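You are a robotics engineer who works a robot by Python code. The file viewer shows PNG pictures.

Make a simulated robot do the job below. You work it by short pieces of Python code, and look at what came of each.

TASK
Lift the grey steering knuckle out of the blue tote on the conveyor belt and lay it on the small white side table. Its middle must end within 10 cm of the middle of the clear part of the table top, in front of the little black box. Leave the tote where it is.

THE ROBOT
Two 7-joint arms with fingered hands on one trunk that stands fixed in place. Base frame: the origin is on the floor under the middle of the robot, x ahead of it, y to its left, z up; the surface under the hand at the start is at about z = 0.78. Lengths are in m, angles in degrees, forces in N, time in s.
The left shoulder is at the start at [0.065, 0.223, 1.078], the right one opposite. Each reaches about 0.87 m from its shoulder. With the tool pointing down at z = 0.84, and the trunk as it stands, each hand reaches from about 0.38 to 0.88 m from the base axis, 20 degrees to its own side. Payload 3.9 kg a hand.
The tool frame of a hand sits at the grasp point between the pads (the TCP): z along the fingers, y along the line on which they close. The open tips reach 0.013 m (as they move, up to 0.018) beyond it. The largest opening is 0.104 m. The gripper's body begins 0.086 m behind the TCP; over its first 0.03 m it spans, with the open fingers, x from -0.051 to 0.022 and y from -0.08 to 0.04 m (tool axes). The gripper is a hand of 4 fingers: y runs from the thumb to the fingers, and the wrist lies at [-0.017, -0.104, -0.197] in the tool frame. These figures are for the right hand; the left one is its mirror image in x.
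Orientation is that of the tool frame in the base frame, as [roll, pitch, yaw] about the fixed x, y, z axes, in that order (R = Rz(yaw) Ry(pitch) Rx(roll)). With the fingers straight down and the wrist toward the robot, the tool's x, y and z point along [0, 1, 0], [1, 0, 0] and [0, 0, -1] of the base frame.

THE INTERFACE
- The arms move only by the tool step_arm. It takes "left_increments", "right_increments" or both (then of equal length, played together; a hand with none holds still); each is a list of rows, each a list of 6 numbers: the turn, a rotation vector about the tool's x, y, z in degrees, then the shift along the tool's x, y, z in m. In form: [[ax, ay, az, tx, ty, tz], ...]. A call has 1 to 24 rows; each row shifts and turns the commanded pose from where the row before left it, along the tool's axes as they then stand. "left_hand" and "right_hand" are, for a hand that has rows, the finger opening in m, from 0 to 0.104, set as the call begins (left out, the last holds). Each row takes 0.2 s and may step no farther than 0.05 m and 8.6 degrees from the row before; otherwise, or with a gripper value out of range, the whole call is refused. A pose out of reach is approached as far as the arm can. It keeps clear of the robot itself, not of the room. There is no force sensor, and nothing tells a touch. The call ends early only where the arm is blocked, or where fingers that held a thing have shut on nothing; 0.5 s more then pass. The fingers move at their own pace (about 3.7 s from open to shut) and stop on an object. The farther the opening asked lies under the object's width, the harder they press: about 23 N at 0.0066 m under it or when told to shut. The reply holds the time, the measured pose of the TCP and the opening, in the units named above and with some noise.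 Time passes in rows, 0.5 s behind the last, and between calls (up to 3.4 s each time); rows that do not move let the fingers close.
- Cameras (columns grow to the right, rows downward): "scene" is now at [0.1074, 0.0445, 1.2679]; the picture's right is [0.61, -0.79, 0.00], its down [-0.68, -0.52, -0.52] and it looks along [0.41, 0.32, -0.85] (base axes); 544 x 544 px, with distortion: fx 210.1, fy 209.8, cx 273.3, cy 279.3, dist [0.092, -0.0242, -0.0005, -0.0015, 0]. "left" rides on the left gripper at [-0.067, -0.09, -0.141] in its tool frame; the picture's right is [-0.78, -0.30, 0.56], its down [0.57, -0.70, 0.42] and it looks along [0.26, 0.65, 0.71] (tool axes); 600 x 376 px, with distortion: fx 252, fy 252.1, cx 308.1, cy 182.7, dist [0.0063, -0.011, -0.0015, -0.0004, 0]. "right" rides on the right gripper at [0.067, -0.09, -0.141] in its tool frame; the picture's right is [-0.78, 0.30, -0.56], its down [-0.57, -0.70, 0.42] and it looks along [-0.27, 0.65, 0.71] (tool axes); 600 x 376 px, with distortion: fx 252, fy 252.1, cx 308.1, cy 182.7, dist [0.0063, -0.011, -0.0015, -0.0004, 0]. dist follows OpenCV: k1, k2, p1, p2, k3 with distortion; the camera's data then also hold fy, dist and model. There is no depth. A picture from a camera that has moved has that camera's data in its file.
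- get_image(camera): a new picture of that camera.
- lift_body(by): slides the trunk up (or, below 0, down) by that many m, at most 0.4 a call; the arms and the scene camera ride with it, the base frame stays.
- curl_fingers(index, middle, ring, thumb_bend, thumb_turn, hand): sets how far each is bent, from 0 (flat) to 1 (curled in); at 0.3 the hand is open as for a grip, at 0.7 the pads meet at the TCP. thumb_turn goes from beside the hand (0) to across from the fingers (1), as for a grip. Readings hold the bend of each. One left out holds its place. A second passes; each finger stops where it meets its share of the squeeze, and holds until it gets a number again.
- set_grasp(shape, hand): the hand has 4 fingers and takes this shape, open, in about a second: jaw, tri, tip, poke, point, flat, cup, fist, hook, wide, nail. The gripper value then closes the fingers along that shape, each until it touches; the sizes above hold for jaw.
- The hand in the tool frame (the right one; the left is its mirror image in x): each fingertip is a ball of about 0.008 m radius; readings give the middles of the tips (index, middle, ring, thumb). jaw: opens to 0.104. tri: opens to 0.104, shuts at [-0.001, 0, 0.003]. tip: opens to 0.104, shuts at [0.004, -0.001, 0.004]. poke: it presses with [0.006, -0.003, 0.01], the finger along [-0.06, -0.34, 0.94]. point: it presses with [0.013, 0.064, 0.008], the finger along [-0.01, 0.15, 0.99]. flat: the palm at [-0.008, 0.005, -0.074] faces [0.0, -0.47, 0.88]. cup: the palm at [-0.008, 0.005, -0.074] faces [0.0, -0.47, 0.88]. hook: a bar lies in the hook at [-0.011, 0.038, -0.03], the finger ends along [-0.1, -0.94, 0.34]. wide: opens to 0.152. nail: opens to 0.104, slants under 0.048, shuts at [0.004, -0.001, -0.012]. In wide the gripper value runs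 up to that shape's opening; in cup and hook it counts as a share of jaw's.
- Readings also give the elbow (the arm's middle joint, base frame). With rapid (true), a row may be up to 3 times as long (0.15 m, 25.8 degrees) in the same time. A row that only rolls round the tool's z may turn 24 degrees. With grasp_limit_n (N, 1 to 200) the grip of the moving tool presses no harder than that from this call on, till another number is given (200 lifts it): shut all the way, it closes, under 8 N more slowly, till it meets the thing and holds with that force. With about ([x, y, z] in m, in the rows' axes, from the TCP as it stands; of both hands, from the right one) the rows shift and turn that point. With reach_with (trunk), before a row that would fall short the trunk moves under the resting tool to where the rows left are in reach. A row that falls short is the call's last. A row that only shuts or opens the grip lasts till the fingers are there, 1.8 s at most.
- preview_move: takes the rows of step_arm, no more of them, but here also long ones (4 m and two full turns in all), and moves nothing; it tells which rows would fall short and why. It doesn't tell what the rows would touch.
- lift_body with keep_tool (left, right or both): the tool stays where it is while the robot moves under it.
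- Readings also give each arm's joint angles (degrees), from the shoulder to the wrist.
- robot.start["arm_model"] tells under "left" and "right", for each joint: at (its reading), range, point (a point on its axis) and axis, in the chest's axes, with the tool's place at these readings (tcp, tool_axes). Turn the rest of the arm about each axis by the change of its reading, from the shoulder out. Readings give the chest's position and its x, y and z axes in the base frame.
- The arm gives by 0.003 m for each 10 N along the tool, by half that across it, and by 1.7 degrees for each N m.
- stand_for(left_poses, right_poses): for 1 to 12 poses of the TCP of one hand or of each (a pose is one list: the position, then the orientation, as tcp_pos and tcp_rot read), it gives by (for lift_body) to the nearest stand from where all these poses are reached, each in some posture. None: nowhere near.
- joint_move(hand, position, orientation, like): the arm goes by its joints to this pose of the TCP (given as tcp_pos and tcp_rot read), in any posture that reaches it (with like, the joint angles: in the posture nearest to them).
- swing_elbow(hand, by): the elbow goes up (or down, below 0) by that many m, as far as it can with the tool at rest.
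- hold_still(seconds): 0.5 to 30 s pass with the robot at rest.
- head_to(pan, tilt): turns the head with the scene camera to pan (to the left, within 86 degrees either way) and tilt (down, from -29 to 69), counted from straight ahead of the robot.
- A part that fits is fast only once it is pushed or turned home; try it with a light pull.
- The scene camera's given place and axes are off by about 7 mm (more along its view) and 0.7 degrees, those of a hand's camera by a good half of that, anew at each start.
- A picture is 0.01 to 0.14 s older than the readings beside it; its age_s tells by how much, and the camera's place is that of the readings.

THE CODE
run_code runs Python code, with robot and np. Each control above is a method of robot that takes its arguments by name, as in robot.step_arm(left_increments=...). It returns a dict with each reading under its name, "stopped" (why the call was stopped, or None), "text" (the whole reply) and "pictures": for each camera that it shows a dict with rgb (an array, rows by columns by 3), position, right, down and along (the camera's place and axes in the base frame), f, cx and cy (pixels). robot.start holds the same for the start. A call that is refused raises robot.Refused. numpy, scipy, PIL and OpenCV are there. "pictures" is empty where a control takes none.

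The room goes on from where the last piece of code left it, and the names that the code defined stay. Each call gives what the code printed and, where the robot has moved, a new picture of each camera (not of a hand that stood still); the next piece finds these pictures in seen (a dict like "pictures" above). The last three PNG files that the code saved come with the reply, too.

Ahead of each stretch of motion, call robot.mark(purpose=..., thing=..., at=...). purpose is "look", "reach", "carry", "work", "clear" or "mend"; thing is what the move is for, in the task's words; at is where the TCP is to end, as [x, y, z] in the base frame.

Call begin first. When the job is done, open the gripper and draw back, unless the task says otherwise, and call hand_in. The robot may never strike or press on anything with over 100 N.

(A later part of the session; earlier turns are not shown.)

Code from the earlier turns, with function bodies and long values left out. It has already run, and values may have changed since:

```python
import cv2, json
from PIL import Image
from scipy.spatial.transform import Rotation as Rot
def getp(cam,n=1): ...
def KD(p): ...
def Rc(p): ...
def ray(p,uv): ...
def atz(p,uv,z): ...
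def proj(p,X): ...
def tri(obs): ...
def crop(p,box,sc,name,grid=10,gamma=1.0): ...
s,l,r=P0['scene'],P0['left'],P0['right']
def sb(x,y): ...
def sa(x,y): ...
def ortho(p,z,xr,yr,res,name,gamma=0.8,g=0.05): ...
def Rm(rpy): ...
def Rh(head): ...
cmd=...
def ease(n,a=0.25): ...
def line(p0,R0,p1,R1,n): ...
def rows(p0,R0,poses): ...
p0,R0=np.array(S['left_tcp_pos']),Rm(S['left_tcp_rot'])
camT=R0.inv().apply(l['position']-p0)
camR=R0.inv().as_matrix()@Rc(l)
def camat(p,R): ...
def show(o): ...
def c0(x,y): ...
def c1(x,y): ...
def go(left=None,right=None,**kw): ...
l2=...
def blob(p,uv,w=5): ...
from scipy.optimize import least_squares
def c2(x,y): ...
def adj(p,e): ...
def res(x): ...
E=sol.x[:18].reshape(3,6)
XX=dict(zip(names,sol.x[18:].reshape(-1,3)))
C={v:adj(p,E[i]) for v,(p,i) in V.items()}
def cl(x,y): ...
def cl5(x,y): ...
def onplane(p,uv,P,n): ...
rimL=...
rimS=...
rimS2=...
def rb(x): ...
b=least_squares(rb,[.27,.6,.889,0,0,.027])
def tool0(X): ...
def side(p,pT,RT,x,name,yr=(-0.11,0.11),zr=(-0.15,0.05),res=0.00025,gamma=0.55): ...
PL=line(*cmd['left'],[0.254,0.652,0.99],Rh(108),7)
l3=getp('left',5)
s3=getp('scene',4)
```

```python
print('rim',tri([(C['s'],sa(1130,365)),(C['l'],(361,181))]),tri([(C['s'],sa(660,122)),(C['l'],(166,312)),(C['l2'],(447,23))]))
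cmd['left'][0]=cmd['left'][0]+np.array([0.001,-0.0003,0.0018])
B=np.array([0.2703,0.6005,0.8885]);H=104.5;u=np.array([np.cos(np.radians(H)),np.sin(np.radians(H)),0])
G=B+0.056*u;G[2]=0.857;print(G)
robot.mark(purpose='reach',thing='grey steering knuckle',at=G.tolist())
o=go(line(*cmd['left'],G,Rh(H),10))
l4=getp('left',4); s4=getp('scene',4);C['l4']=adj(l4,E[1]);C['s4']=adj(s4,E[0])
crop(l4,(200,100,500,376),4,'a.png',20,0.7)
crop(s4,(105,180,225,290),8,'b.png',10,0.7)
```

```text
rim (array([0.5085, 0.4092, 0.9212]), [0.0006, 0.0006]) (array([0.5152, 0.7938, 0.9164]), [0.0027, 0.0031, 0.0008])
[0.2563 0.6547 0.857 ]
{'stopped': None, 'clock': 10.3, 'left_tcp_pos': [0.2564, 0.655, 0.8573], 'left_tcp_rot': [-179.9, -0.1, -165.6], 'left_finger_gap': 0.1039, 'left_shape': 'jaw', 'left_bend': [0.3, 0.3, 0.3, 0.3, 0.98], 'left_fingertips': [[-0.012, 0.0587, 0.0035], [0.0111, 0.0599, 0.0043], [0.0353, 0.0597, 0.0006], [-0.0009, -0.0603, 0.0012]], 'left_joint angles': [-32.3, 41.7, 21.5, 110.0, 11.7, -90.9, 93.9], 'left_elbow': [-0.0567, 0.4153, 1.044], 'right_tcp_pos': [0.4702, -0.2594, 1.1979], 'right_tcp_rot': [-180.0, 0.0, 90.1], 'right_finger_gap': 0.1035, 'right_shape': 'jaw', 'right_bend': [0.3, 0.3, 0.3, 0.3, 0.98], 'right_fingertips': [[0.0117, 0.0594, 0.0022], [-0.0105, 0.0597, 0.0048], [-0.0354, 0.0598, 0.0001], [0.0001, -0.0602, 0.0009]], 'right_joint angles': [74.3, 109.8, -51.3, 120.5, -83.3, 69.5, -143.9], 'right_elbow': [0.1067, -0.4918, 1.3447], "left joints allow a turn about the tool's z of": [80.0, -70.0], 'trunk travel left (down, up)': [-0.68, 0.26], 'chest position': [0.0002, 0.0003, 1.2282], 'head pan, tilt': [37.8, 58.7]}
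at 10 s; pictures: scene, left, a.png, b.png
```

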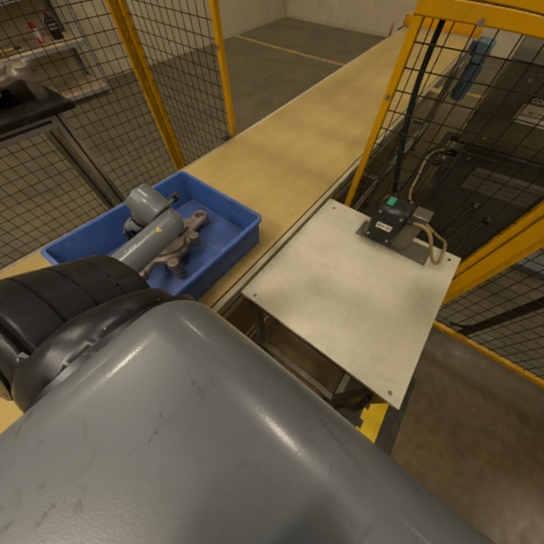

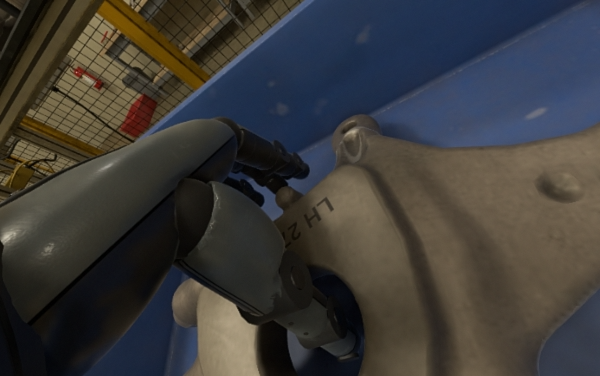

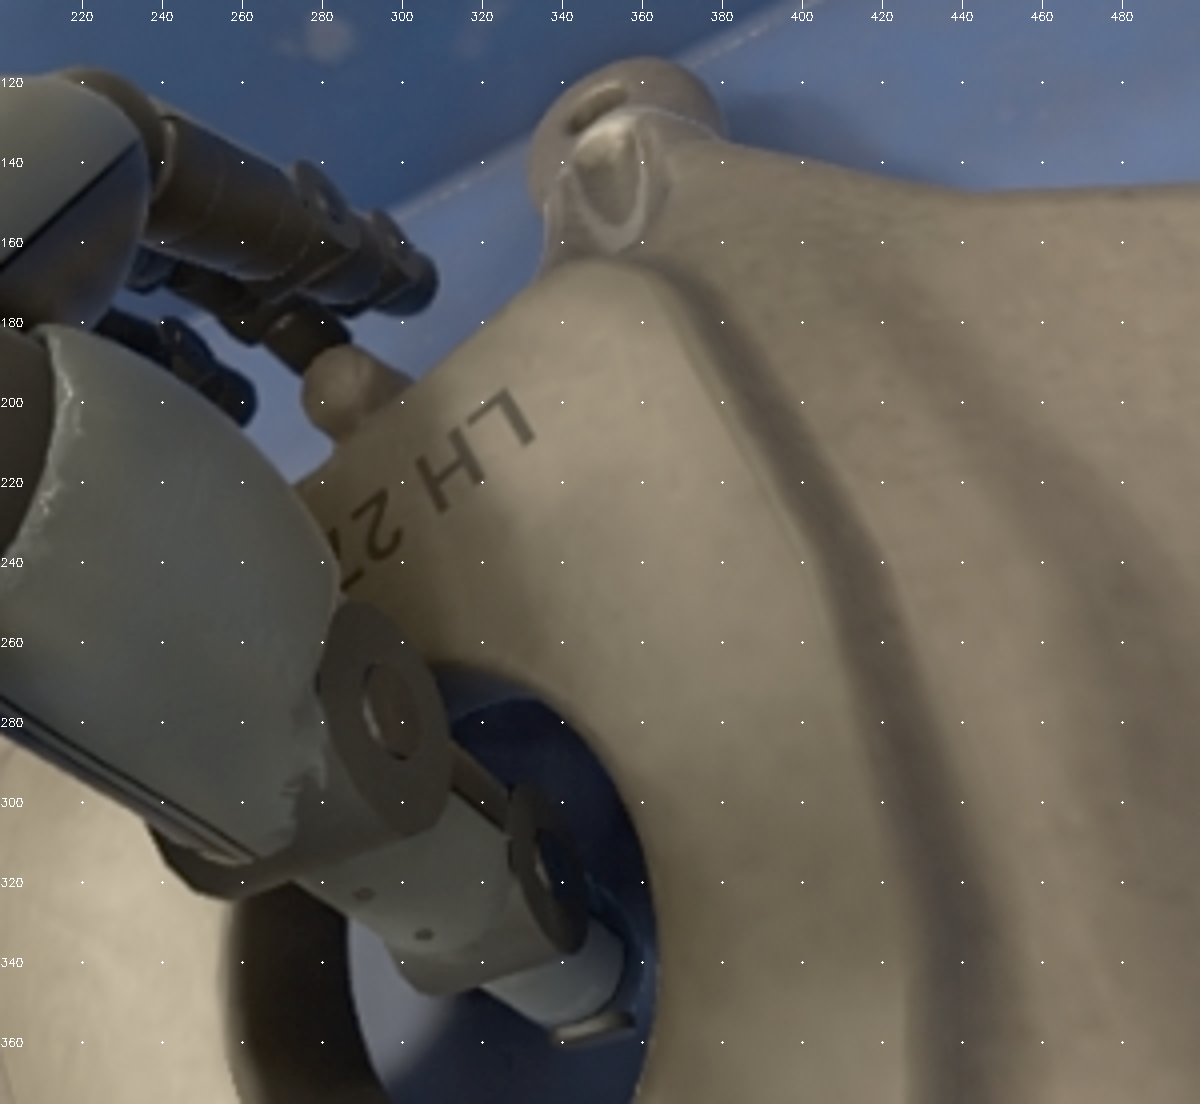

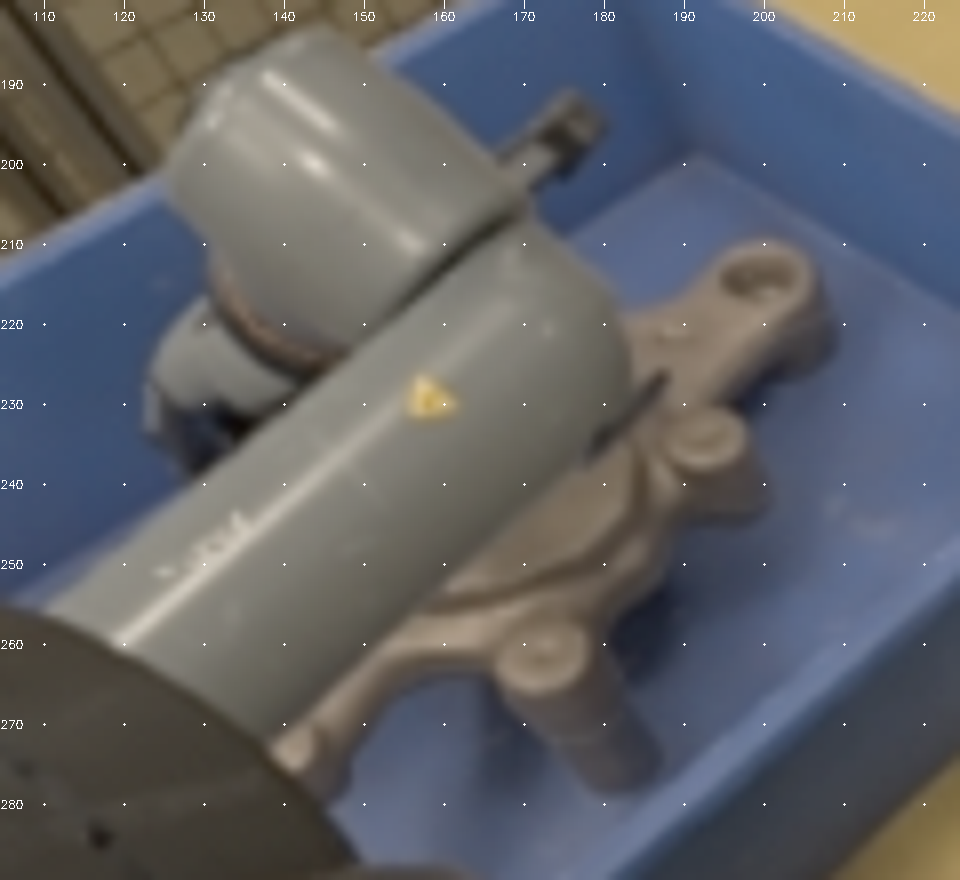

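```python
def show(o):
    print({k:o[k] for k in o if (k.startswith('left') or k in('stopped','clock','chest position'))})
o=go([tuple(cmd['left'])],left_hand=0.0)
l5=getp('left',4);C['l5']=adj(l5,E[1])
crop(l5,(200,100,500,376),4,'a.png',20,0.7)
```

```text
{'stopped': None, 'clock': 13.0, 'left_tcp_pos': [0.2569, 0.654, 0.8552], 'left_tcp_rot': [179.4, -0.1, -165.8], 'left_finger_gap': 0.057, 'left_shape': 'jaw', 'left_bend': [0.47, 0.45, 0.46, 0.5, 1.0], 'left_fingertips': [[-0.0101, 0.0382, 0.0038], [0.0107, 0.0403, 0.0034], [0.033, 0.0395, 0.0007], [-0.0006, -0.0314, 0.0026]], 'left_joint angles': [-32.4, 41.7, 21.0, 110.1, 10.9, -90.7, 94.2], 'left_elbow': [-0.0542, 0.4156, 1.0457], "left joints allow a turn about the tool's z of": [80.0, -70.0], 'chest position': [0.0004, 0.0001, 1.2282]}
at 13 s; pictures: scene, left, a.png
```

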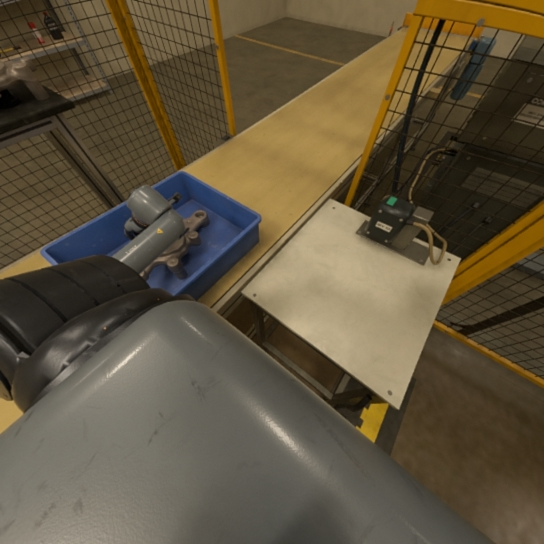

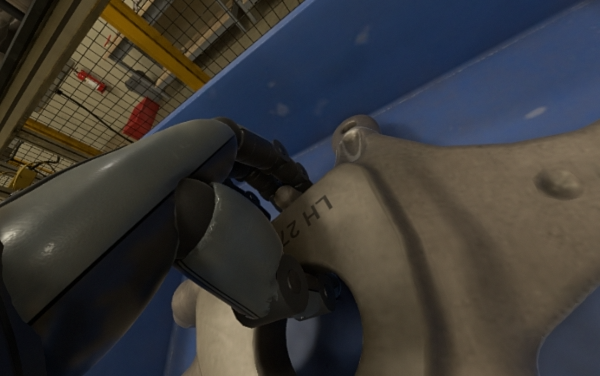

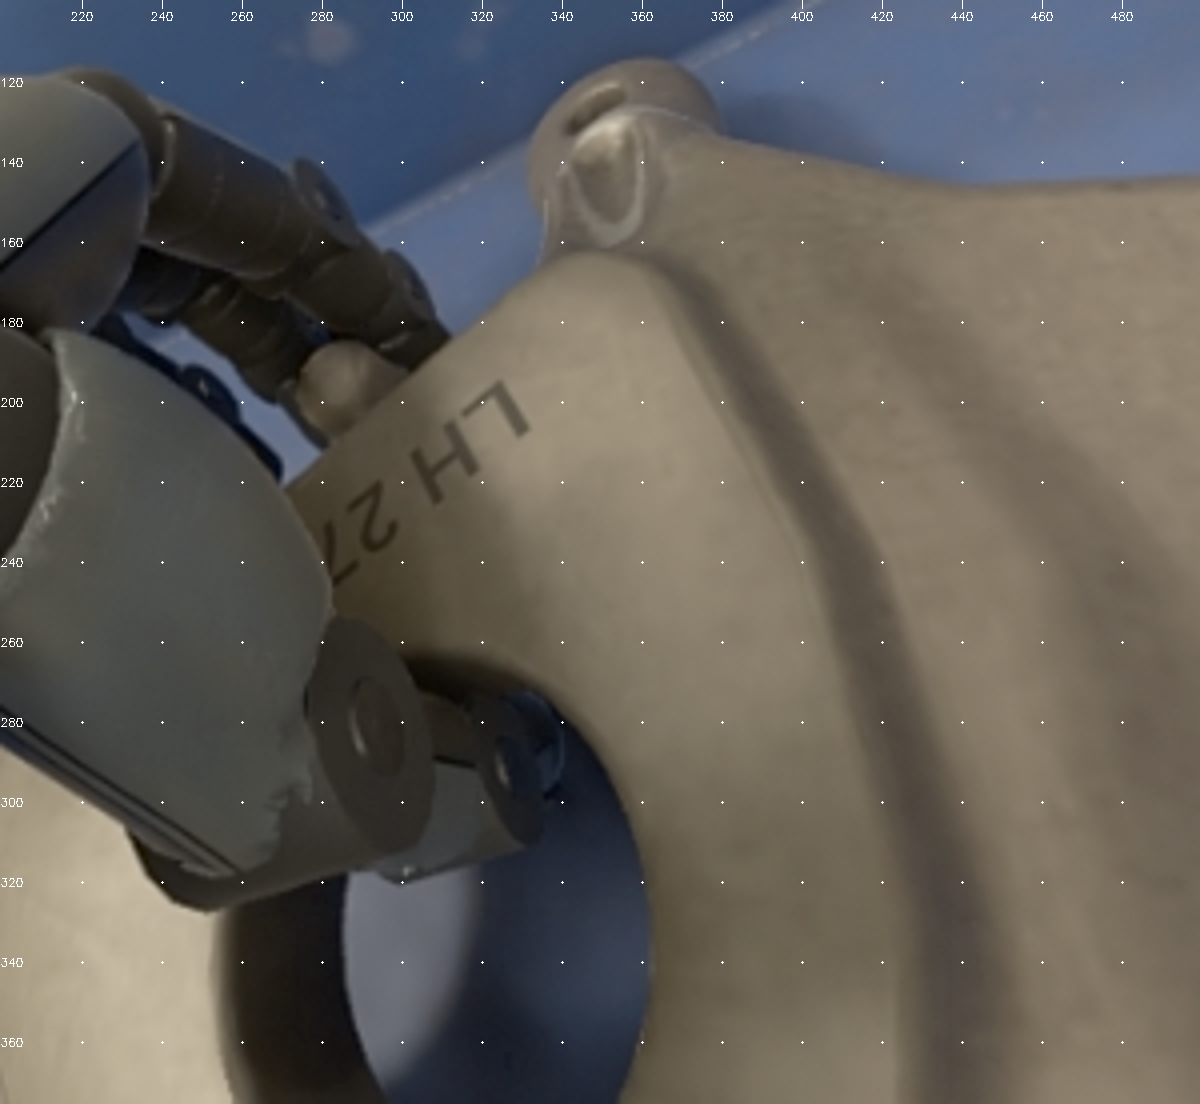

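```python
robot.mark(purpose='carry',thing='grey steering knuckle',at=[float(G[0]),float(G[1]),1.02])
o=go(line(*cmd['left'],G+[0,0,0.04],Rh(H),6))
l6=getp('left',4);C['l6']=adj(l6,E[1]);s6=getp('scene',4);C['s6']=adj(s6,E[0])
crop(l6,(200,100,500,376),4,'a.png',20,0.7)
crop(s6,(105,180,225,290),8,'b.png',10,0.7)
```

```text
{'stopped': 'stopped in row 6 (left hand): the held thing left the tool; the commanded pose is now the measured one', 'clock': 15.5, 'left_tcp_pos': [0.2593, 0.656, 0.9037], 'left_tcp_rot': [179.7, 0.5, -165.6], 'left_finger_gap': 0.0043, 'left_shape': 'jaw', 'left_bend': [0.68, 0.66, 0.61, 0.68, 1.0], 'left_fingertips': [[-0.0068, 0.0092, 0.0043], [0.0114, 0.0123, 0.0033], [0.0311, 0.02, 0.0015], [0.0, -0.012, 0.0031]], 'left_joint angles': [-32.3, 43.2, 26.3, 114.5, 14.2, -96.2, 91.4], 'left_elbow': [-0.0522, 0.4239, 1.0511], "left joints allow a turn about the tool's z of": [260.0, -30.0], 'chest position': [0.0004, -0.0005, 1.2274]}
at 16 s; pictures: scene, left, a.png, b.png
```

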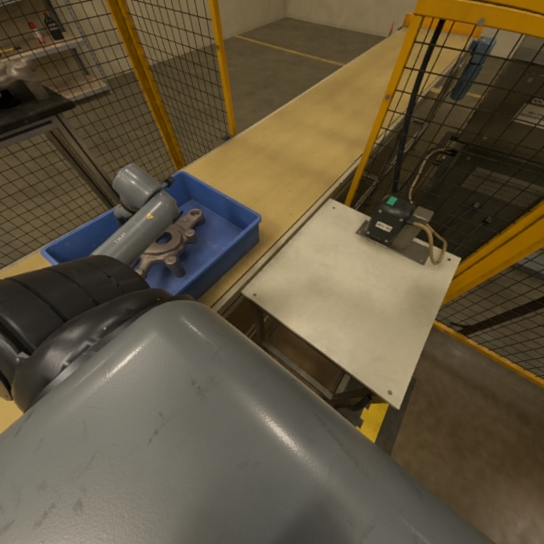

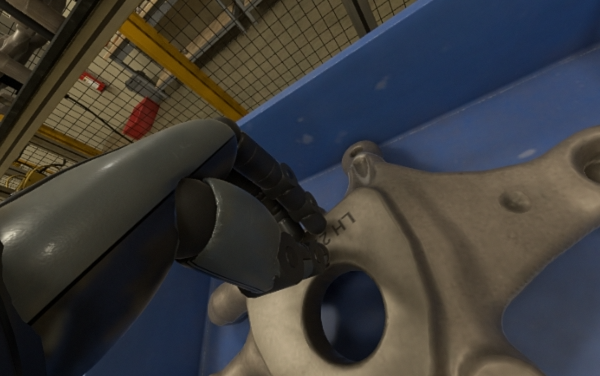

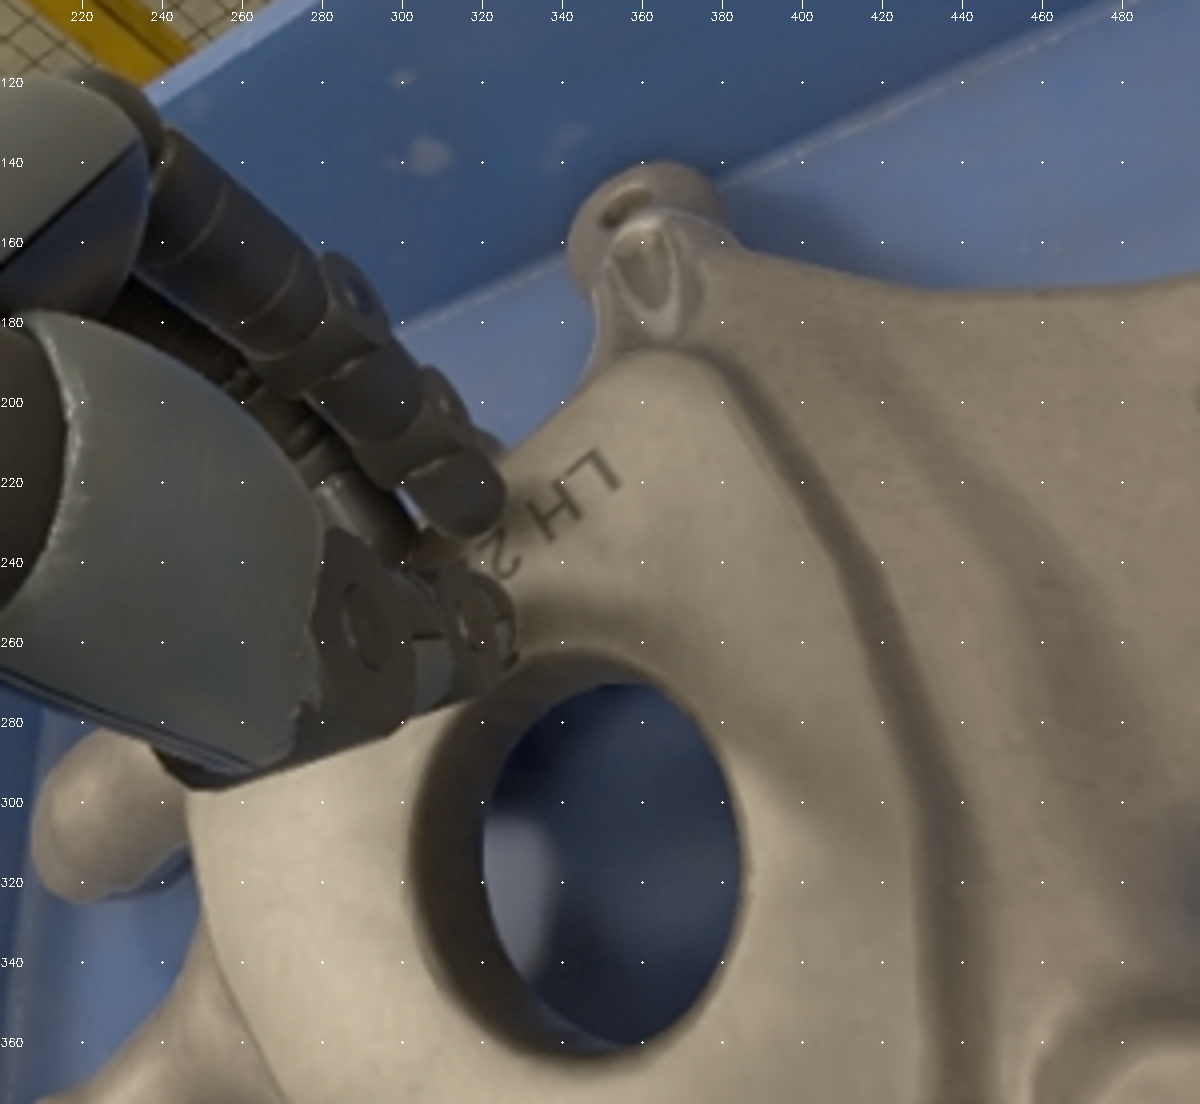

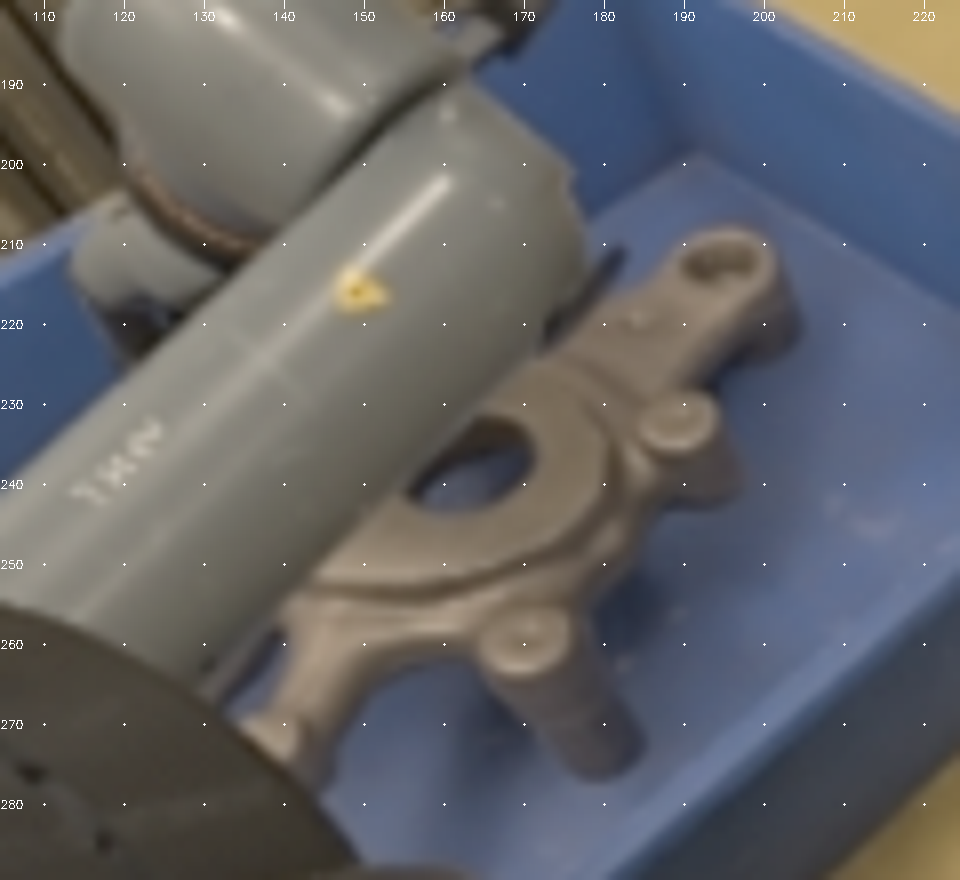

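```python
CT=adj(camat([0,0,0],Rot.identity()),E[1])  # left camera in tool frame
def tx(uv,x): return onplane(CT,uv,np.array([x,0,0]),np.array([1.,0,0]))
for nm,x,L in [('MCP',-0.023,[(228,132)]),('PIP',-0.021,[(279,148),(278.5,148),(287,172)]),('DIP',-0.019,[(297,158),(302,168),(311,199)]),('Tmid',-0.015,[(297,277),(293,282),(290,255)]),('Tdist',-0.011,[(337,315),(327,293),(319,254)])]:
    print(nm,[tx(q,x)[1:] for q in L])
l7=getp('left',5);C['l7']=adj(l7,E[1])
def tcp_from(p):
    R=Rot.from_matrix(Rc(p)@camR.T);return p['position']-R.apply(camT),R.as_euler('xyz',degrees=True)
for p in (l4,l5,l6,l7): print(tcp_from(p))
ortho(C['l7'],0.8885,(0.05,0.47),(0.52,0.80),0.0004,'a.png',g=0.02,gamma=0.7);
side(adj(dict(camat([0,0,0],Rot.identity()),rgb=l7['rgb']),E[1]),np.zeros(3),Rot.identity(),-0.016,'b.png')
side(adj(dict(camat([0,0,0],Rot.identity()),rgb=l5['rgb']),E[1]),np.zeros(3),Rot.identity(),-0.016,'c.png')
```

```text
MCP [array([ 0.0121, -0.0864])]
PIP [array([ 0.043 , -0.0398]), array([ 0.0424, -0.0405]), array([ 0.0199, -0.0405])]
DIP [array([ 0.0569, -0.0115]), array([ 0.0468, -0.0098]), array([ 0.0129, -0.0163])]
Tmid [array([-0.043, -0.051]), array([-0.0456, -0.0547]), array([-0.0334, -0.0517])]
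Tdist [array([-0.054 , -0.0199]), array([-0.0441, -0.0222]), array([-0.0216, -0.0157])]
(array([0.2546, 0.6534, 0.8564]), array([-179.9347,   -0.0672, -165.5355]))
(array([0.2543, 0.6545, 0.8571]), array([ 179.2845,   -0.1441, -165.5895]))
(array([0.2574, 0.6542, 0.9031]), array([ 179.7004,    0.562 , -165.5784]))
(array([0.2574, 0.6542, 0.9031]), array([ 179.7004,    0.562 , -165.5784]))
at 16 s; pictures: a.png, b.png, c.png
```

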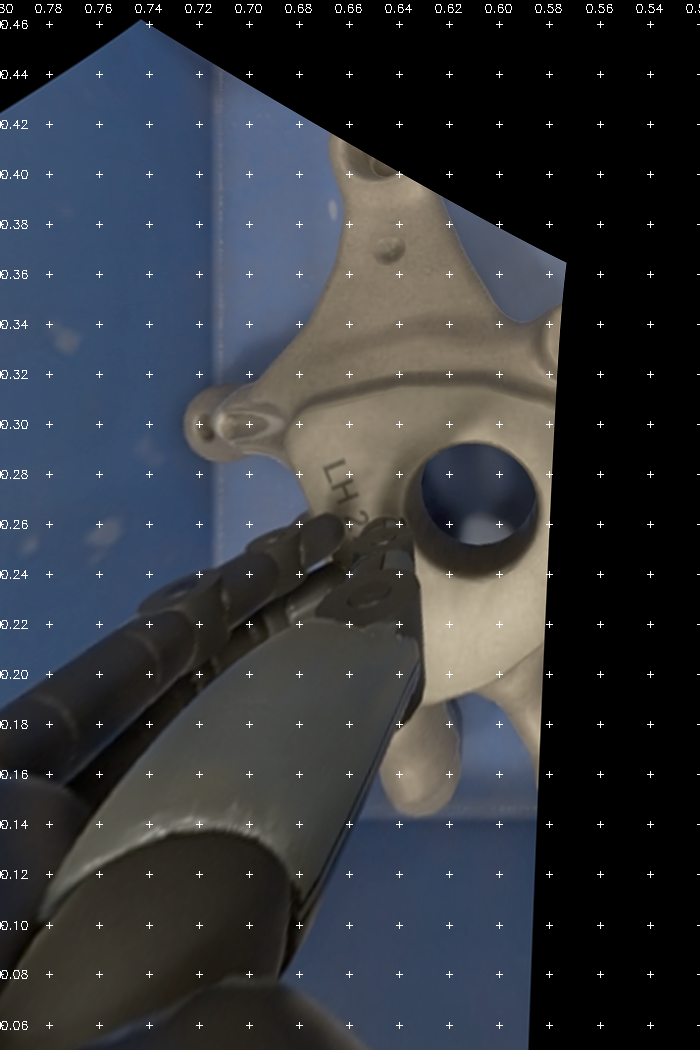

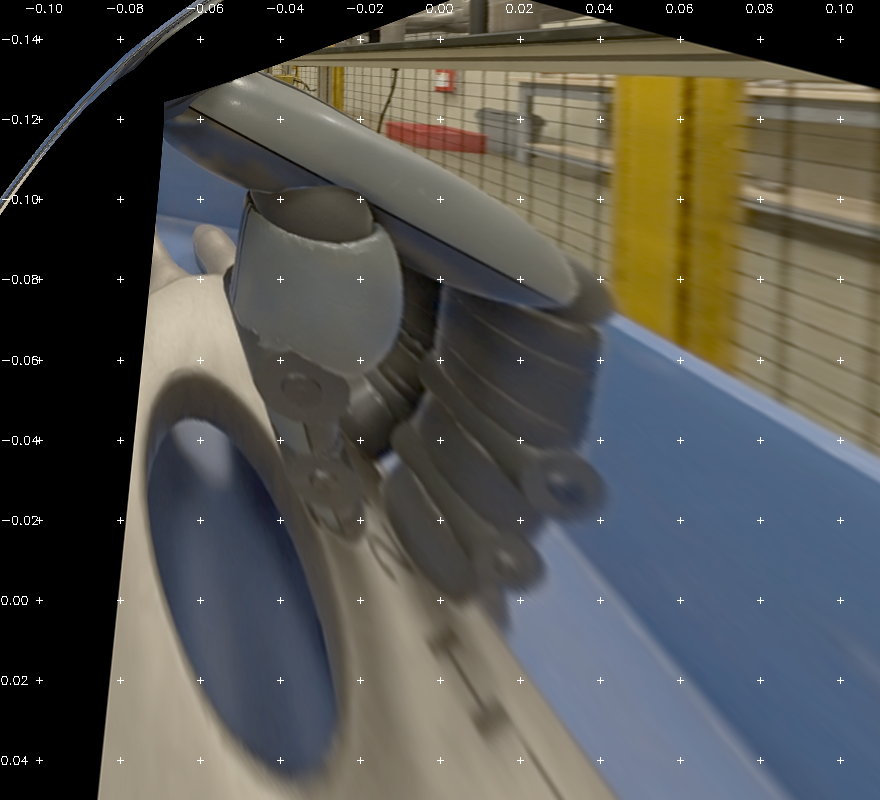

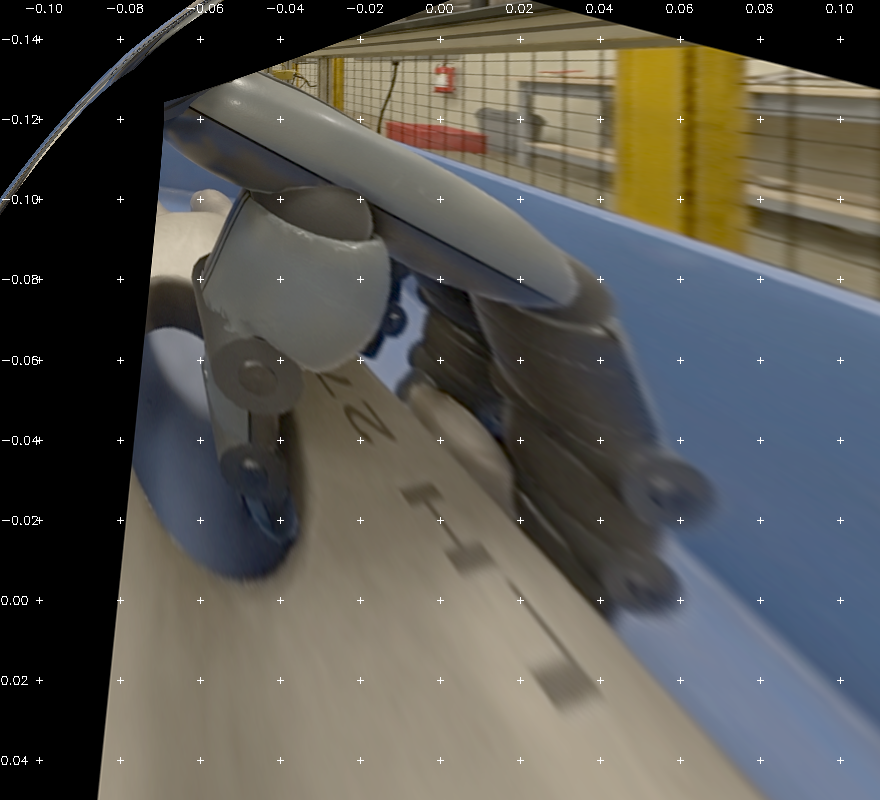

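```python
print('neck',tri([(C['l3'],(368.5,251.5)),(C['l2'],(332,218.5))]))
print('nub',tri([(C['l3'],(365.5,242.5)),(C['l2'],(328.5,213)),(C['l4'],(286,198))]))
print('lug hole',tri([(C['l3'],(403,189)),(C['l2'],cl(436,377)),(C['l4'],(349,126))]))
print('arm knee',tri([(C['l4'],(186,303)),(C['s'],c0(215,715))]))
def enh(p,box,sc,name,lo,hi):
    q=dict(p);q['rgb']=(np.clip((p['rgb'].astype(float)-lo)/(hi-lo),0,1)*255).astype(np.uint8);crop(q,box,sc,name,10,0.8)
enh(s,(95,175,205,255),12,'a.png',15,110)
enh(l7,(280,240,400,376),8,'b.png',5,70)
enh(l2,(325,220,470,376),7,'c.png',15,120)
```

```text
neck (array([0.2505, 0.674 , 0.8709]), [0.0005, 0.0005])
nub (array([0.2481, 0.6841, 0.8695]), [0.0008, 0.0017, 0.0021])
lug hole (array([0.2947, 0.7523, 0.8338]), [0.0007, 0.0014, 0.0009])
arm knee (array([0.1251, 0.6363, 0.855 ]), [0.0019, 0.0019])
at 16 s; pictures: a.png, b.png, c.png
```

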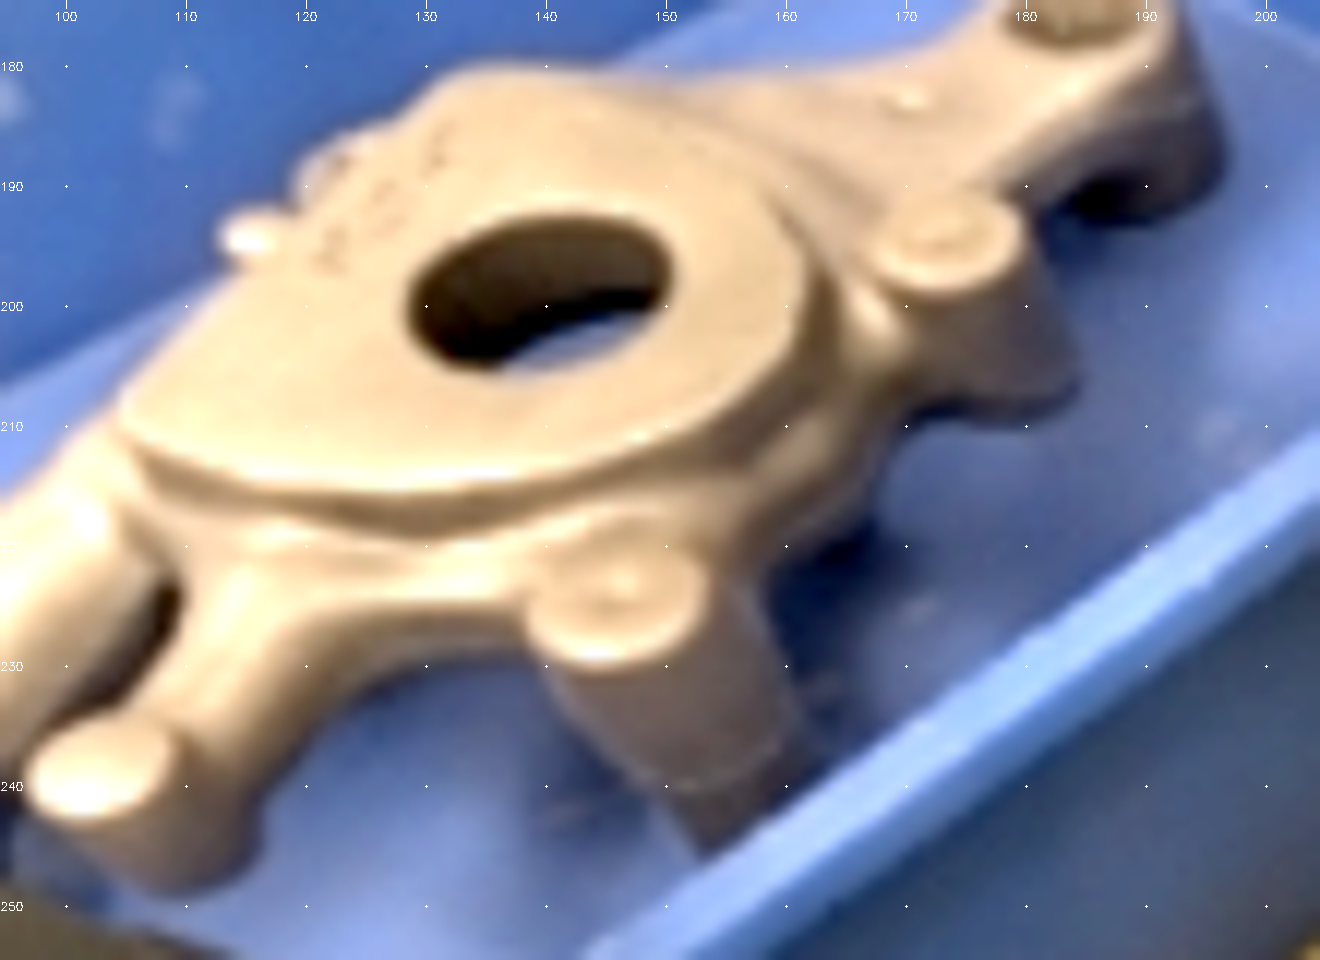

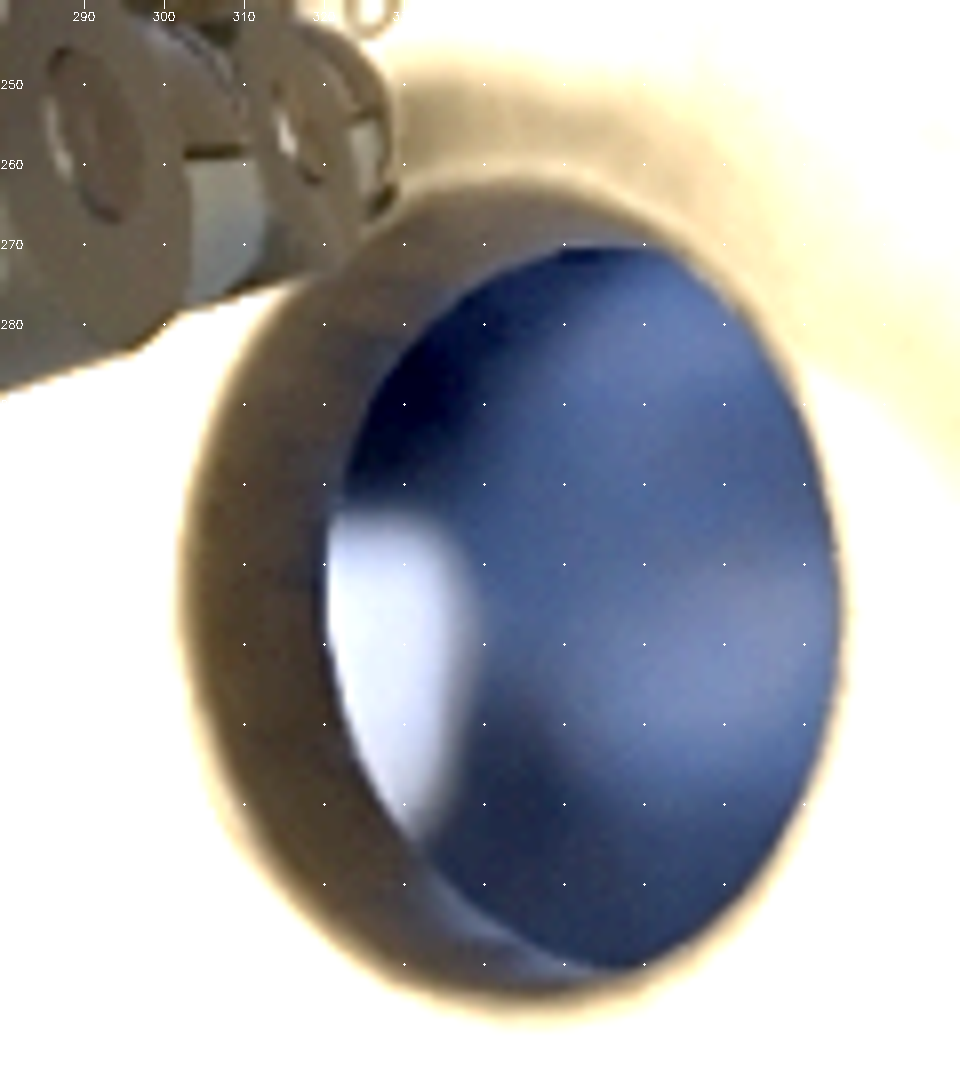

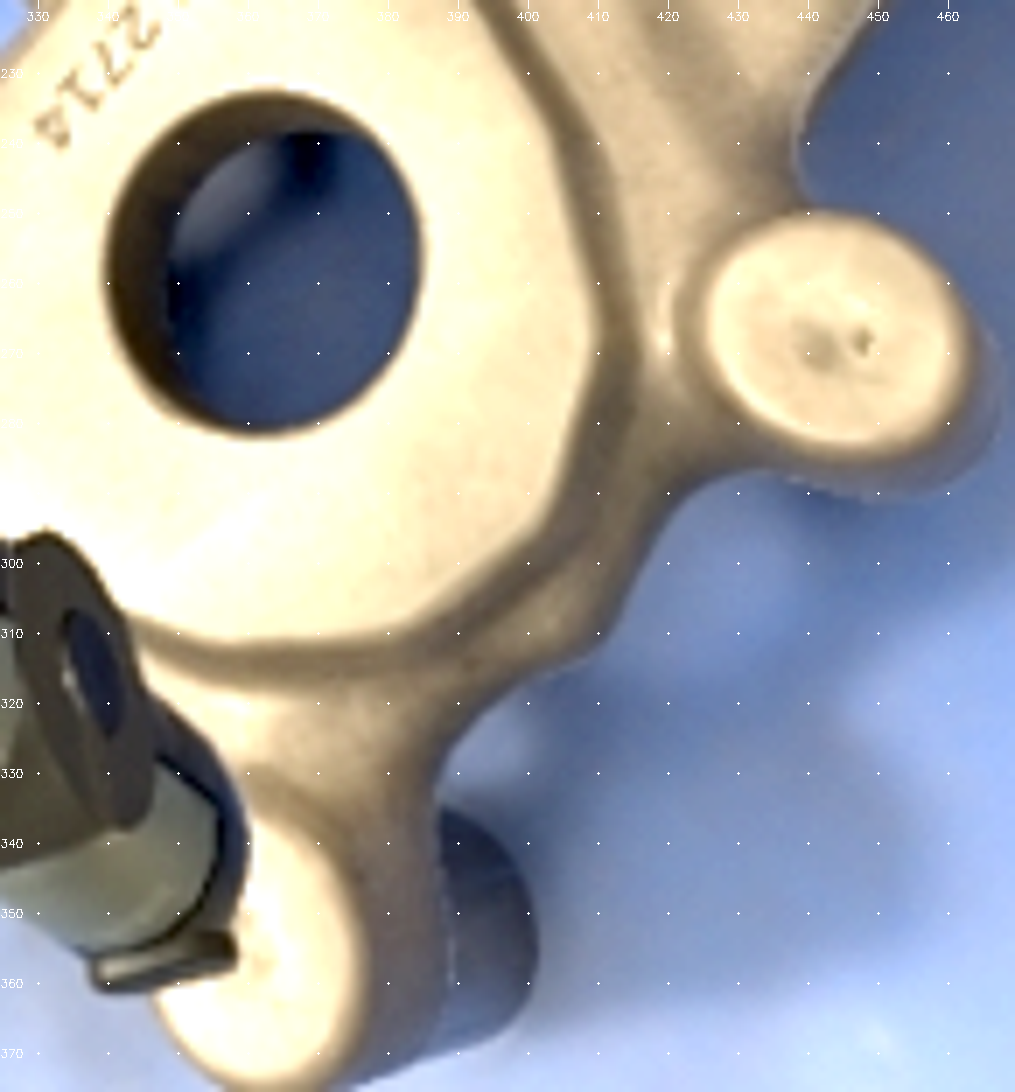

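```python
cmd['left']=[np.array([0.2590,0.6557,0.9034]),Rm(o['left_tcp_rot'])]
robot.mark(purpose='mend',thing='grey steering knuckle',at=[0.262,0.627,0.925])
o=go(line(*cmd['left'],[0.262,0.627,0.925],Rh(106),4)[:0]+[(cmd['left'][0]+[0,-0.001,0.006],cmd['left'][1])]+line(cmd['left'][0]+[0,-0.001,0.006],cmd['left'][1],[0.262,0.627,0.925],Rh(106),3))
o=robot.curl_fingers(index=0.15,middle=0.15,ring=0.15,thumb_bend=1.0,hand='left');show(o)
l8=getp('left',4);C['l8']=adj(l8,E[1]);s8=getp('scene',4);C['s8']=adj(s8,E[0])
def sideT(p,x,name): side(dict(CT,rgb=p['rgb']),np.zeros(3),Rot.identity(),x,name)
crop(l8,(160,90,460,376),4,'a.png',20,0.6);sideT(l8,-0.012,'b.png')
```

```text
{'stopped': None, 'clock': 16.8, 'left_tcp_pos': [0.2599, 0.627, 0.9244], 'left_tcp_rot': [-179.9, -0.4, -164.2], 'left_finger_gap': 0.0003, 'left_shape': 'jaw', 'left_bend': [0.7, 0.71, 0.71, 0.71, 1.0], 'left_fingertips': [[-0.0074, 0.0051, 0.0049], [0.0109, 0.005, 0.0023], [0.0298, 0.0036, 0.0012], [0.0009, -0.005, 0.0022]], 'left_joint angles': [-31.4, 42.6, 26.1, 120.1, 14.0, -103.8, 93.0], 'left_elbow': [-0.0532, 0.4216, 1.05], "left joints allow a turn about the tool's z of": [270.0, -60.0], 'chest position': [0.0003, 0.0004, 1.2274]}
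{'stopped': None, 'clock': 18.0, 'left_tcp_pos': [0.2599, 0.6275, 0.9244], 'left_tcp_rot': [-179.8, -0.4, -164.2], 'left_finger_gap': 0.0195, 'left_shape': 'fingers', 'left_bend': [0.36, 0.4, 0.42, 0.96, 1.0], 'left_fingertips': [[-0.0113, 0.0508, 0.0053], [0.011, 0.0444, 0.0084], [0.0324, 0.0411, 0.0064], [-0.01, 0.0325, -0.0239]], 'left_joint angles': [-31.3, 42.6, 26.1, 120.0, 14.1, -103.8, 92.9], 'left_elbow': [-0.0504, 0.4252, 1.0491], 'chest position': [0.0003, 0.0005, 1.2274]}
at 18 s; pictures: scene, left, a.png, b.png
```

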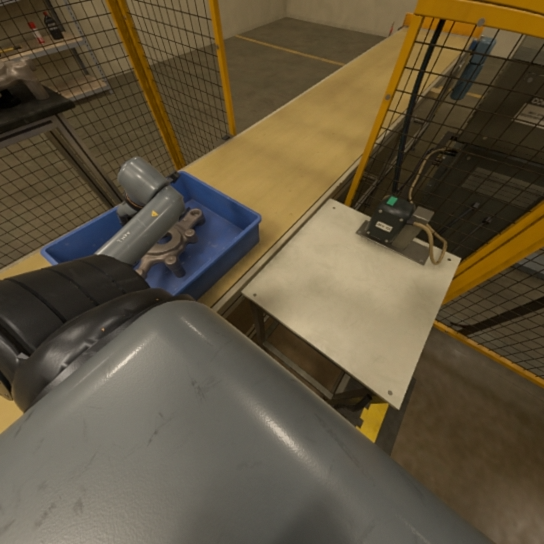

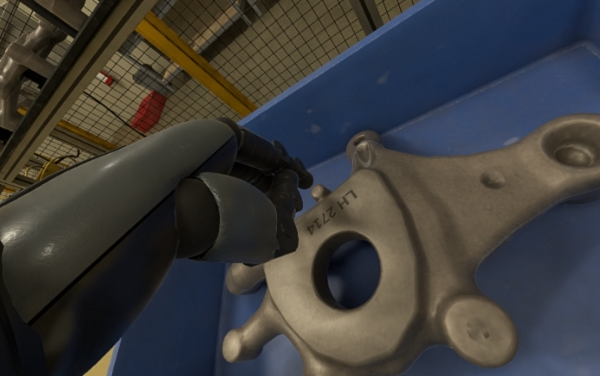

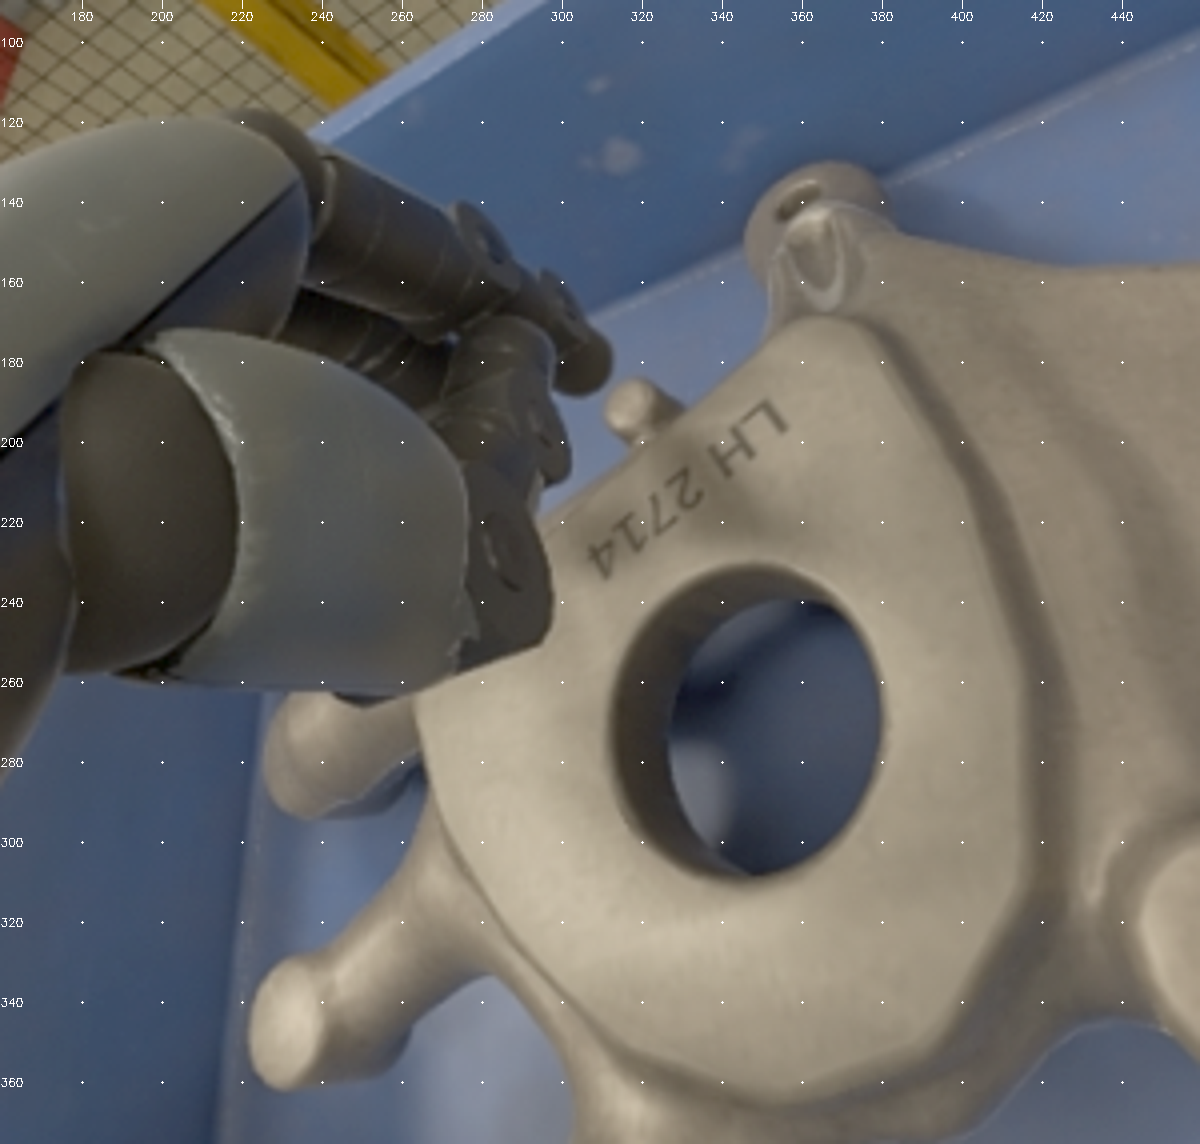

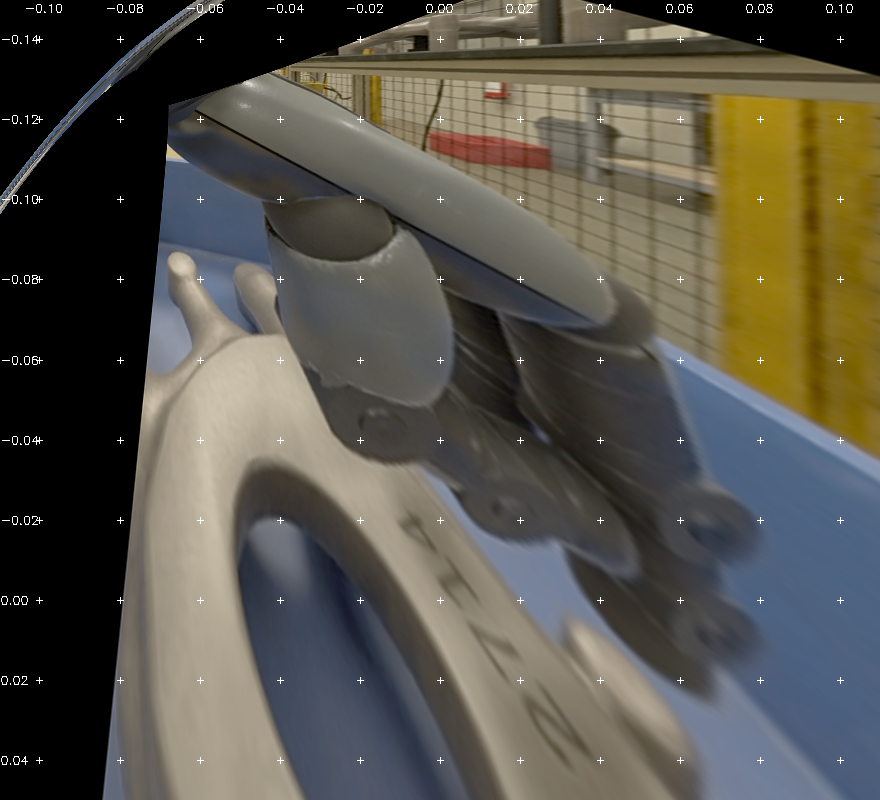

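```python
def orth(p,z,xr,yr,res):
    xs=np.arange(*xr,res);ys=np.arange(*yr,res);Y,X=np.meshgrid(ys,xs)
    uv=proj(p,np.stack([X,Y,np.full_like(X,z)],-1).reshape(-1,3)).astype(np.float32).reshape(*X.shape,2)
    return cv2.remap(p['rgb'],uv[...,0],uv[...,1],cv2.INTER_CUBIC)
def c8(x,y): return (160+x/4-.5,90+y/4-.5)
def c3(x,y): return (260+x/4-.5,130+y/4-.5)
rim8=[c8(*q) for q in [(755,561),(820,582),(868,640),(883,715),(868,795),(825,855),(752,881),(680,862),(628,805),(609,730),(628,645),(682,583)]]
def circ(p,rim,z):
    Q=np.array([atz(p,q,z)[:2] for q in rim]);f=least_squares(lambda x:np.linalg.norm(Q-x[:2],axis=1)-x[2],[*Q.mean(0),.027]);return f.x
print('bore',circ(C['l8'],rim8,0.8885))
print('boss1',atz(C['l8'],(478,330),0.887),'old',XX['boss1'])
print('dot',atz(C['l8'],(493,180),0.859),'old',XX['dot'],atz(C['l3'],(536,264),0.859))
print('armboss',atz(C['l8'],c8(288,1020),0.8745),'old',XX['armboss'])
print('lug',atz(C['l8'],c8(800,204),0.8338),'old .2947 .7523')
print('nub',atz(C['l8'],c8(630,405),0.871))
ortho(C['l8'],0.865,(0.03,0.5),(0.5,0.82),0.0004,'a.png',g=0.02,gamma=0.7);
ortho(C['s'],0.84,(0.0,0.3),(0.5,0.8),0.0004,'b.png',g=0.02,gamma=0.7);
crop(s8,(0,0,272,300),4,'c.png',20,0.7)
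```

```text
bore [0.2662 0.6124 0.0275]
boss1 [0.3347 0.5668 0.887 ] old [0.337  0.5527 0.887 ]
dot [0.3763 0.6548 0.859 ] old [0.3829 0.6389 0.859 ] [0.3802 0.6404 0.859 ]
armboss [0.1389 0.5732 0.8745] old [0.1421 0.5667 0.8745]
lug [0.2839 0.7649 0.8338] old .2947 .7523
nub [0.2409 0.6956 0.871 ]
at 18 s; pictures: a.png, b.png, c.png
```

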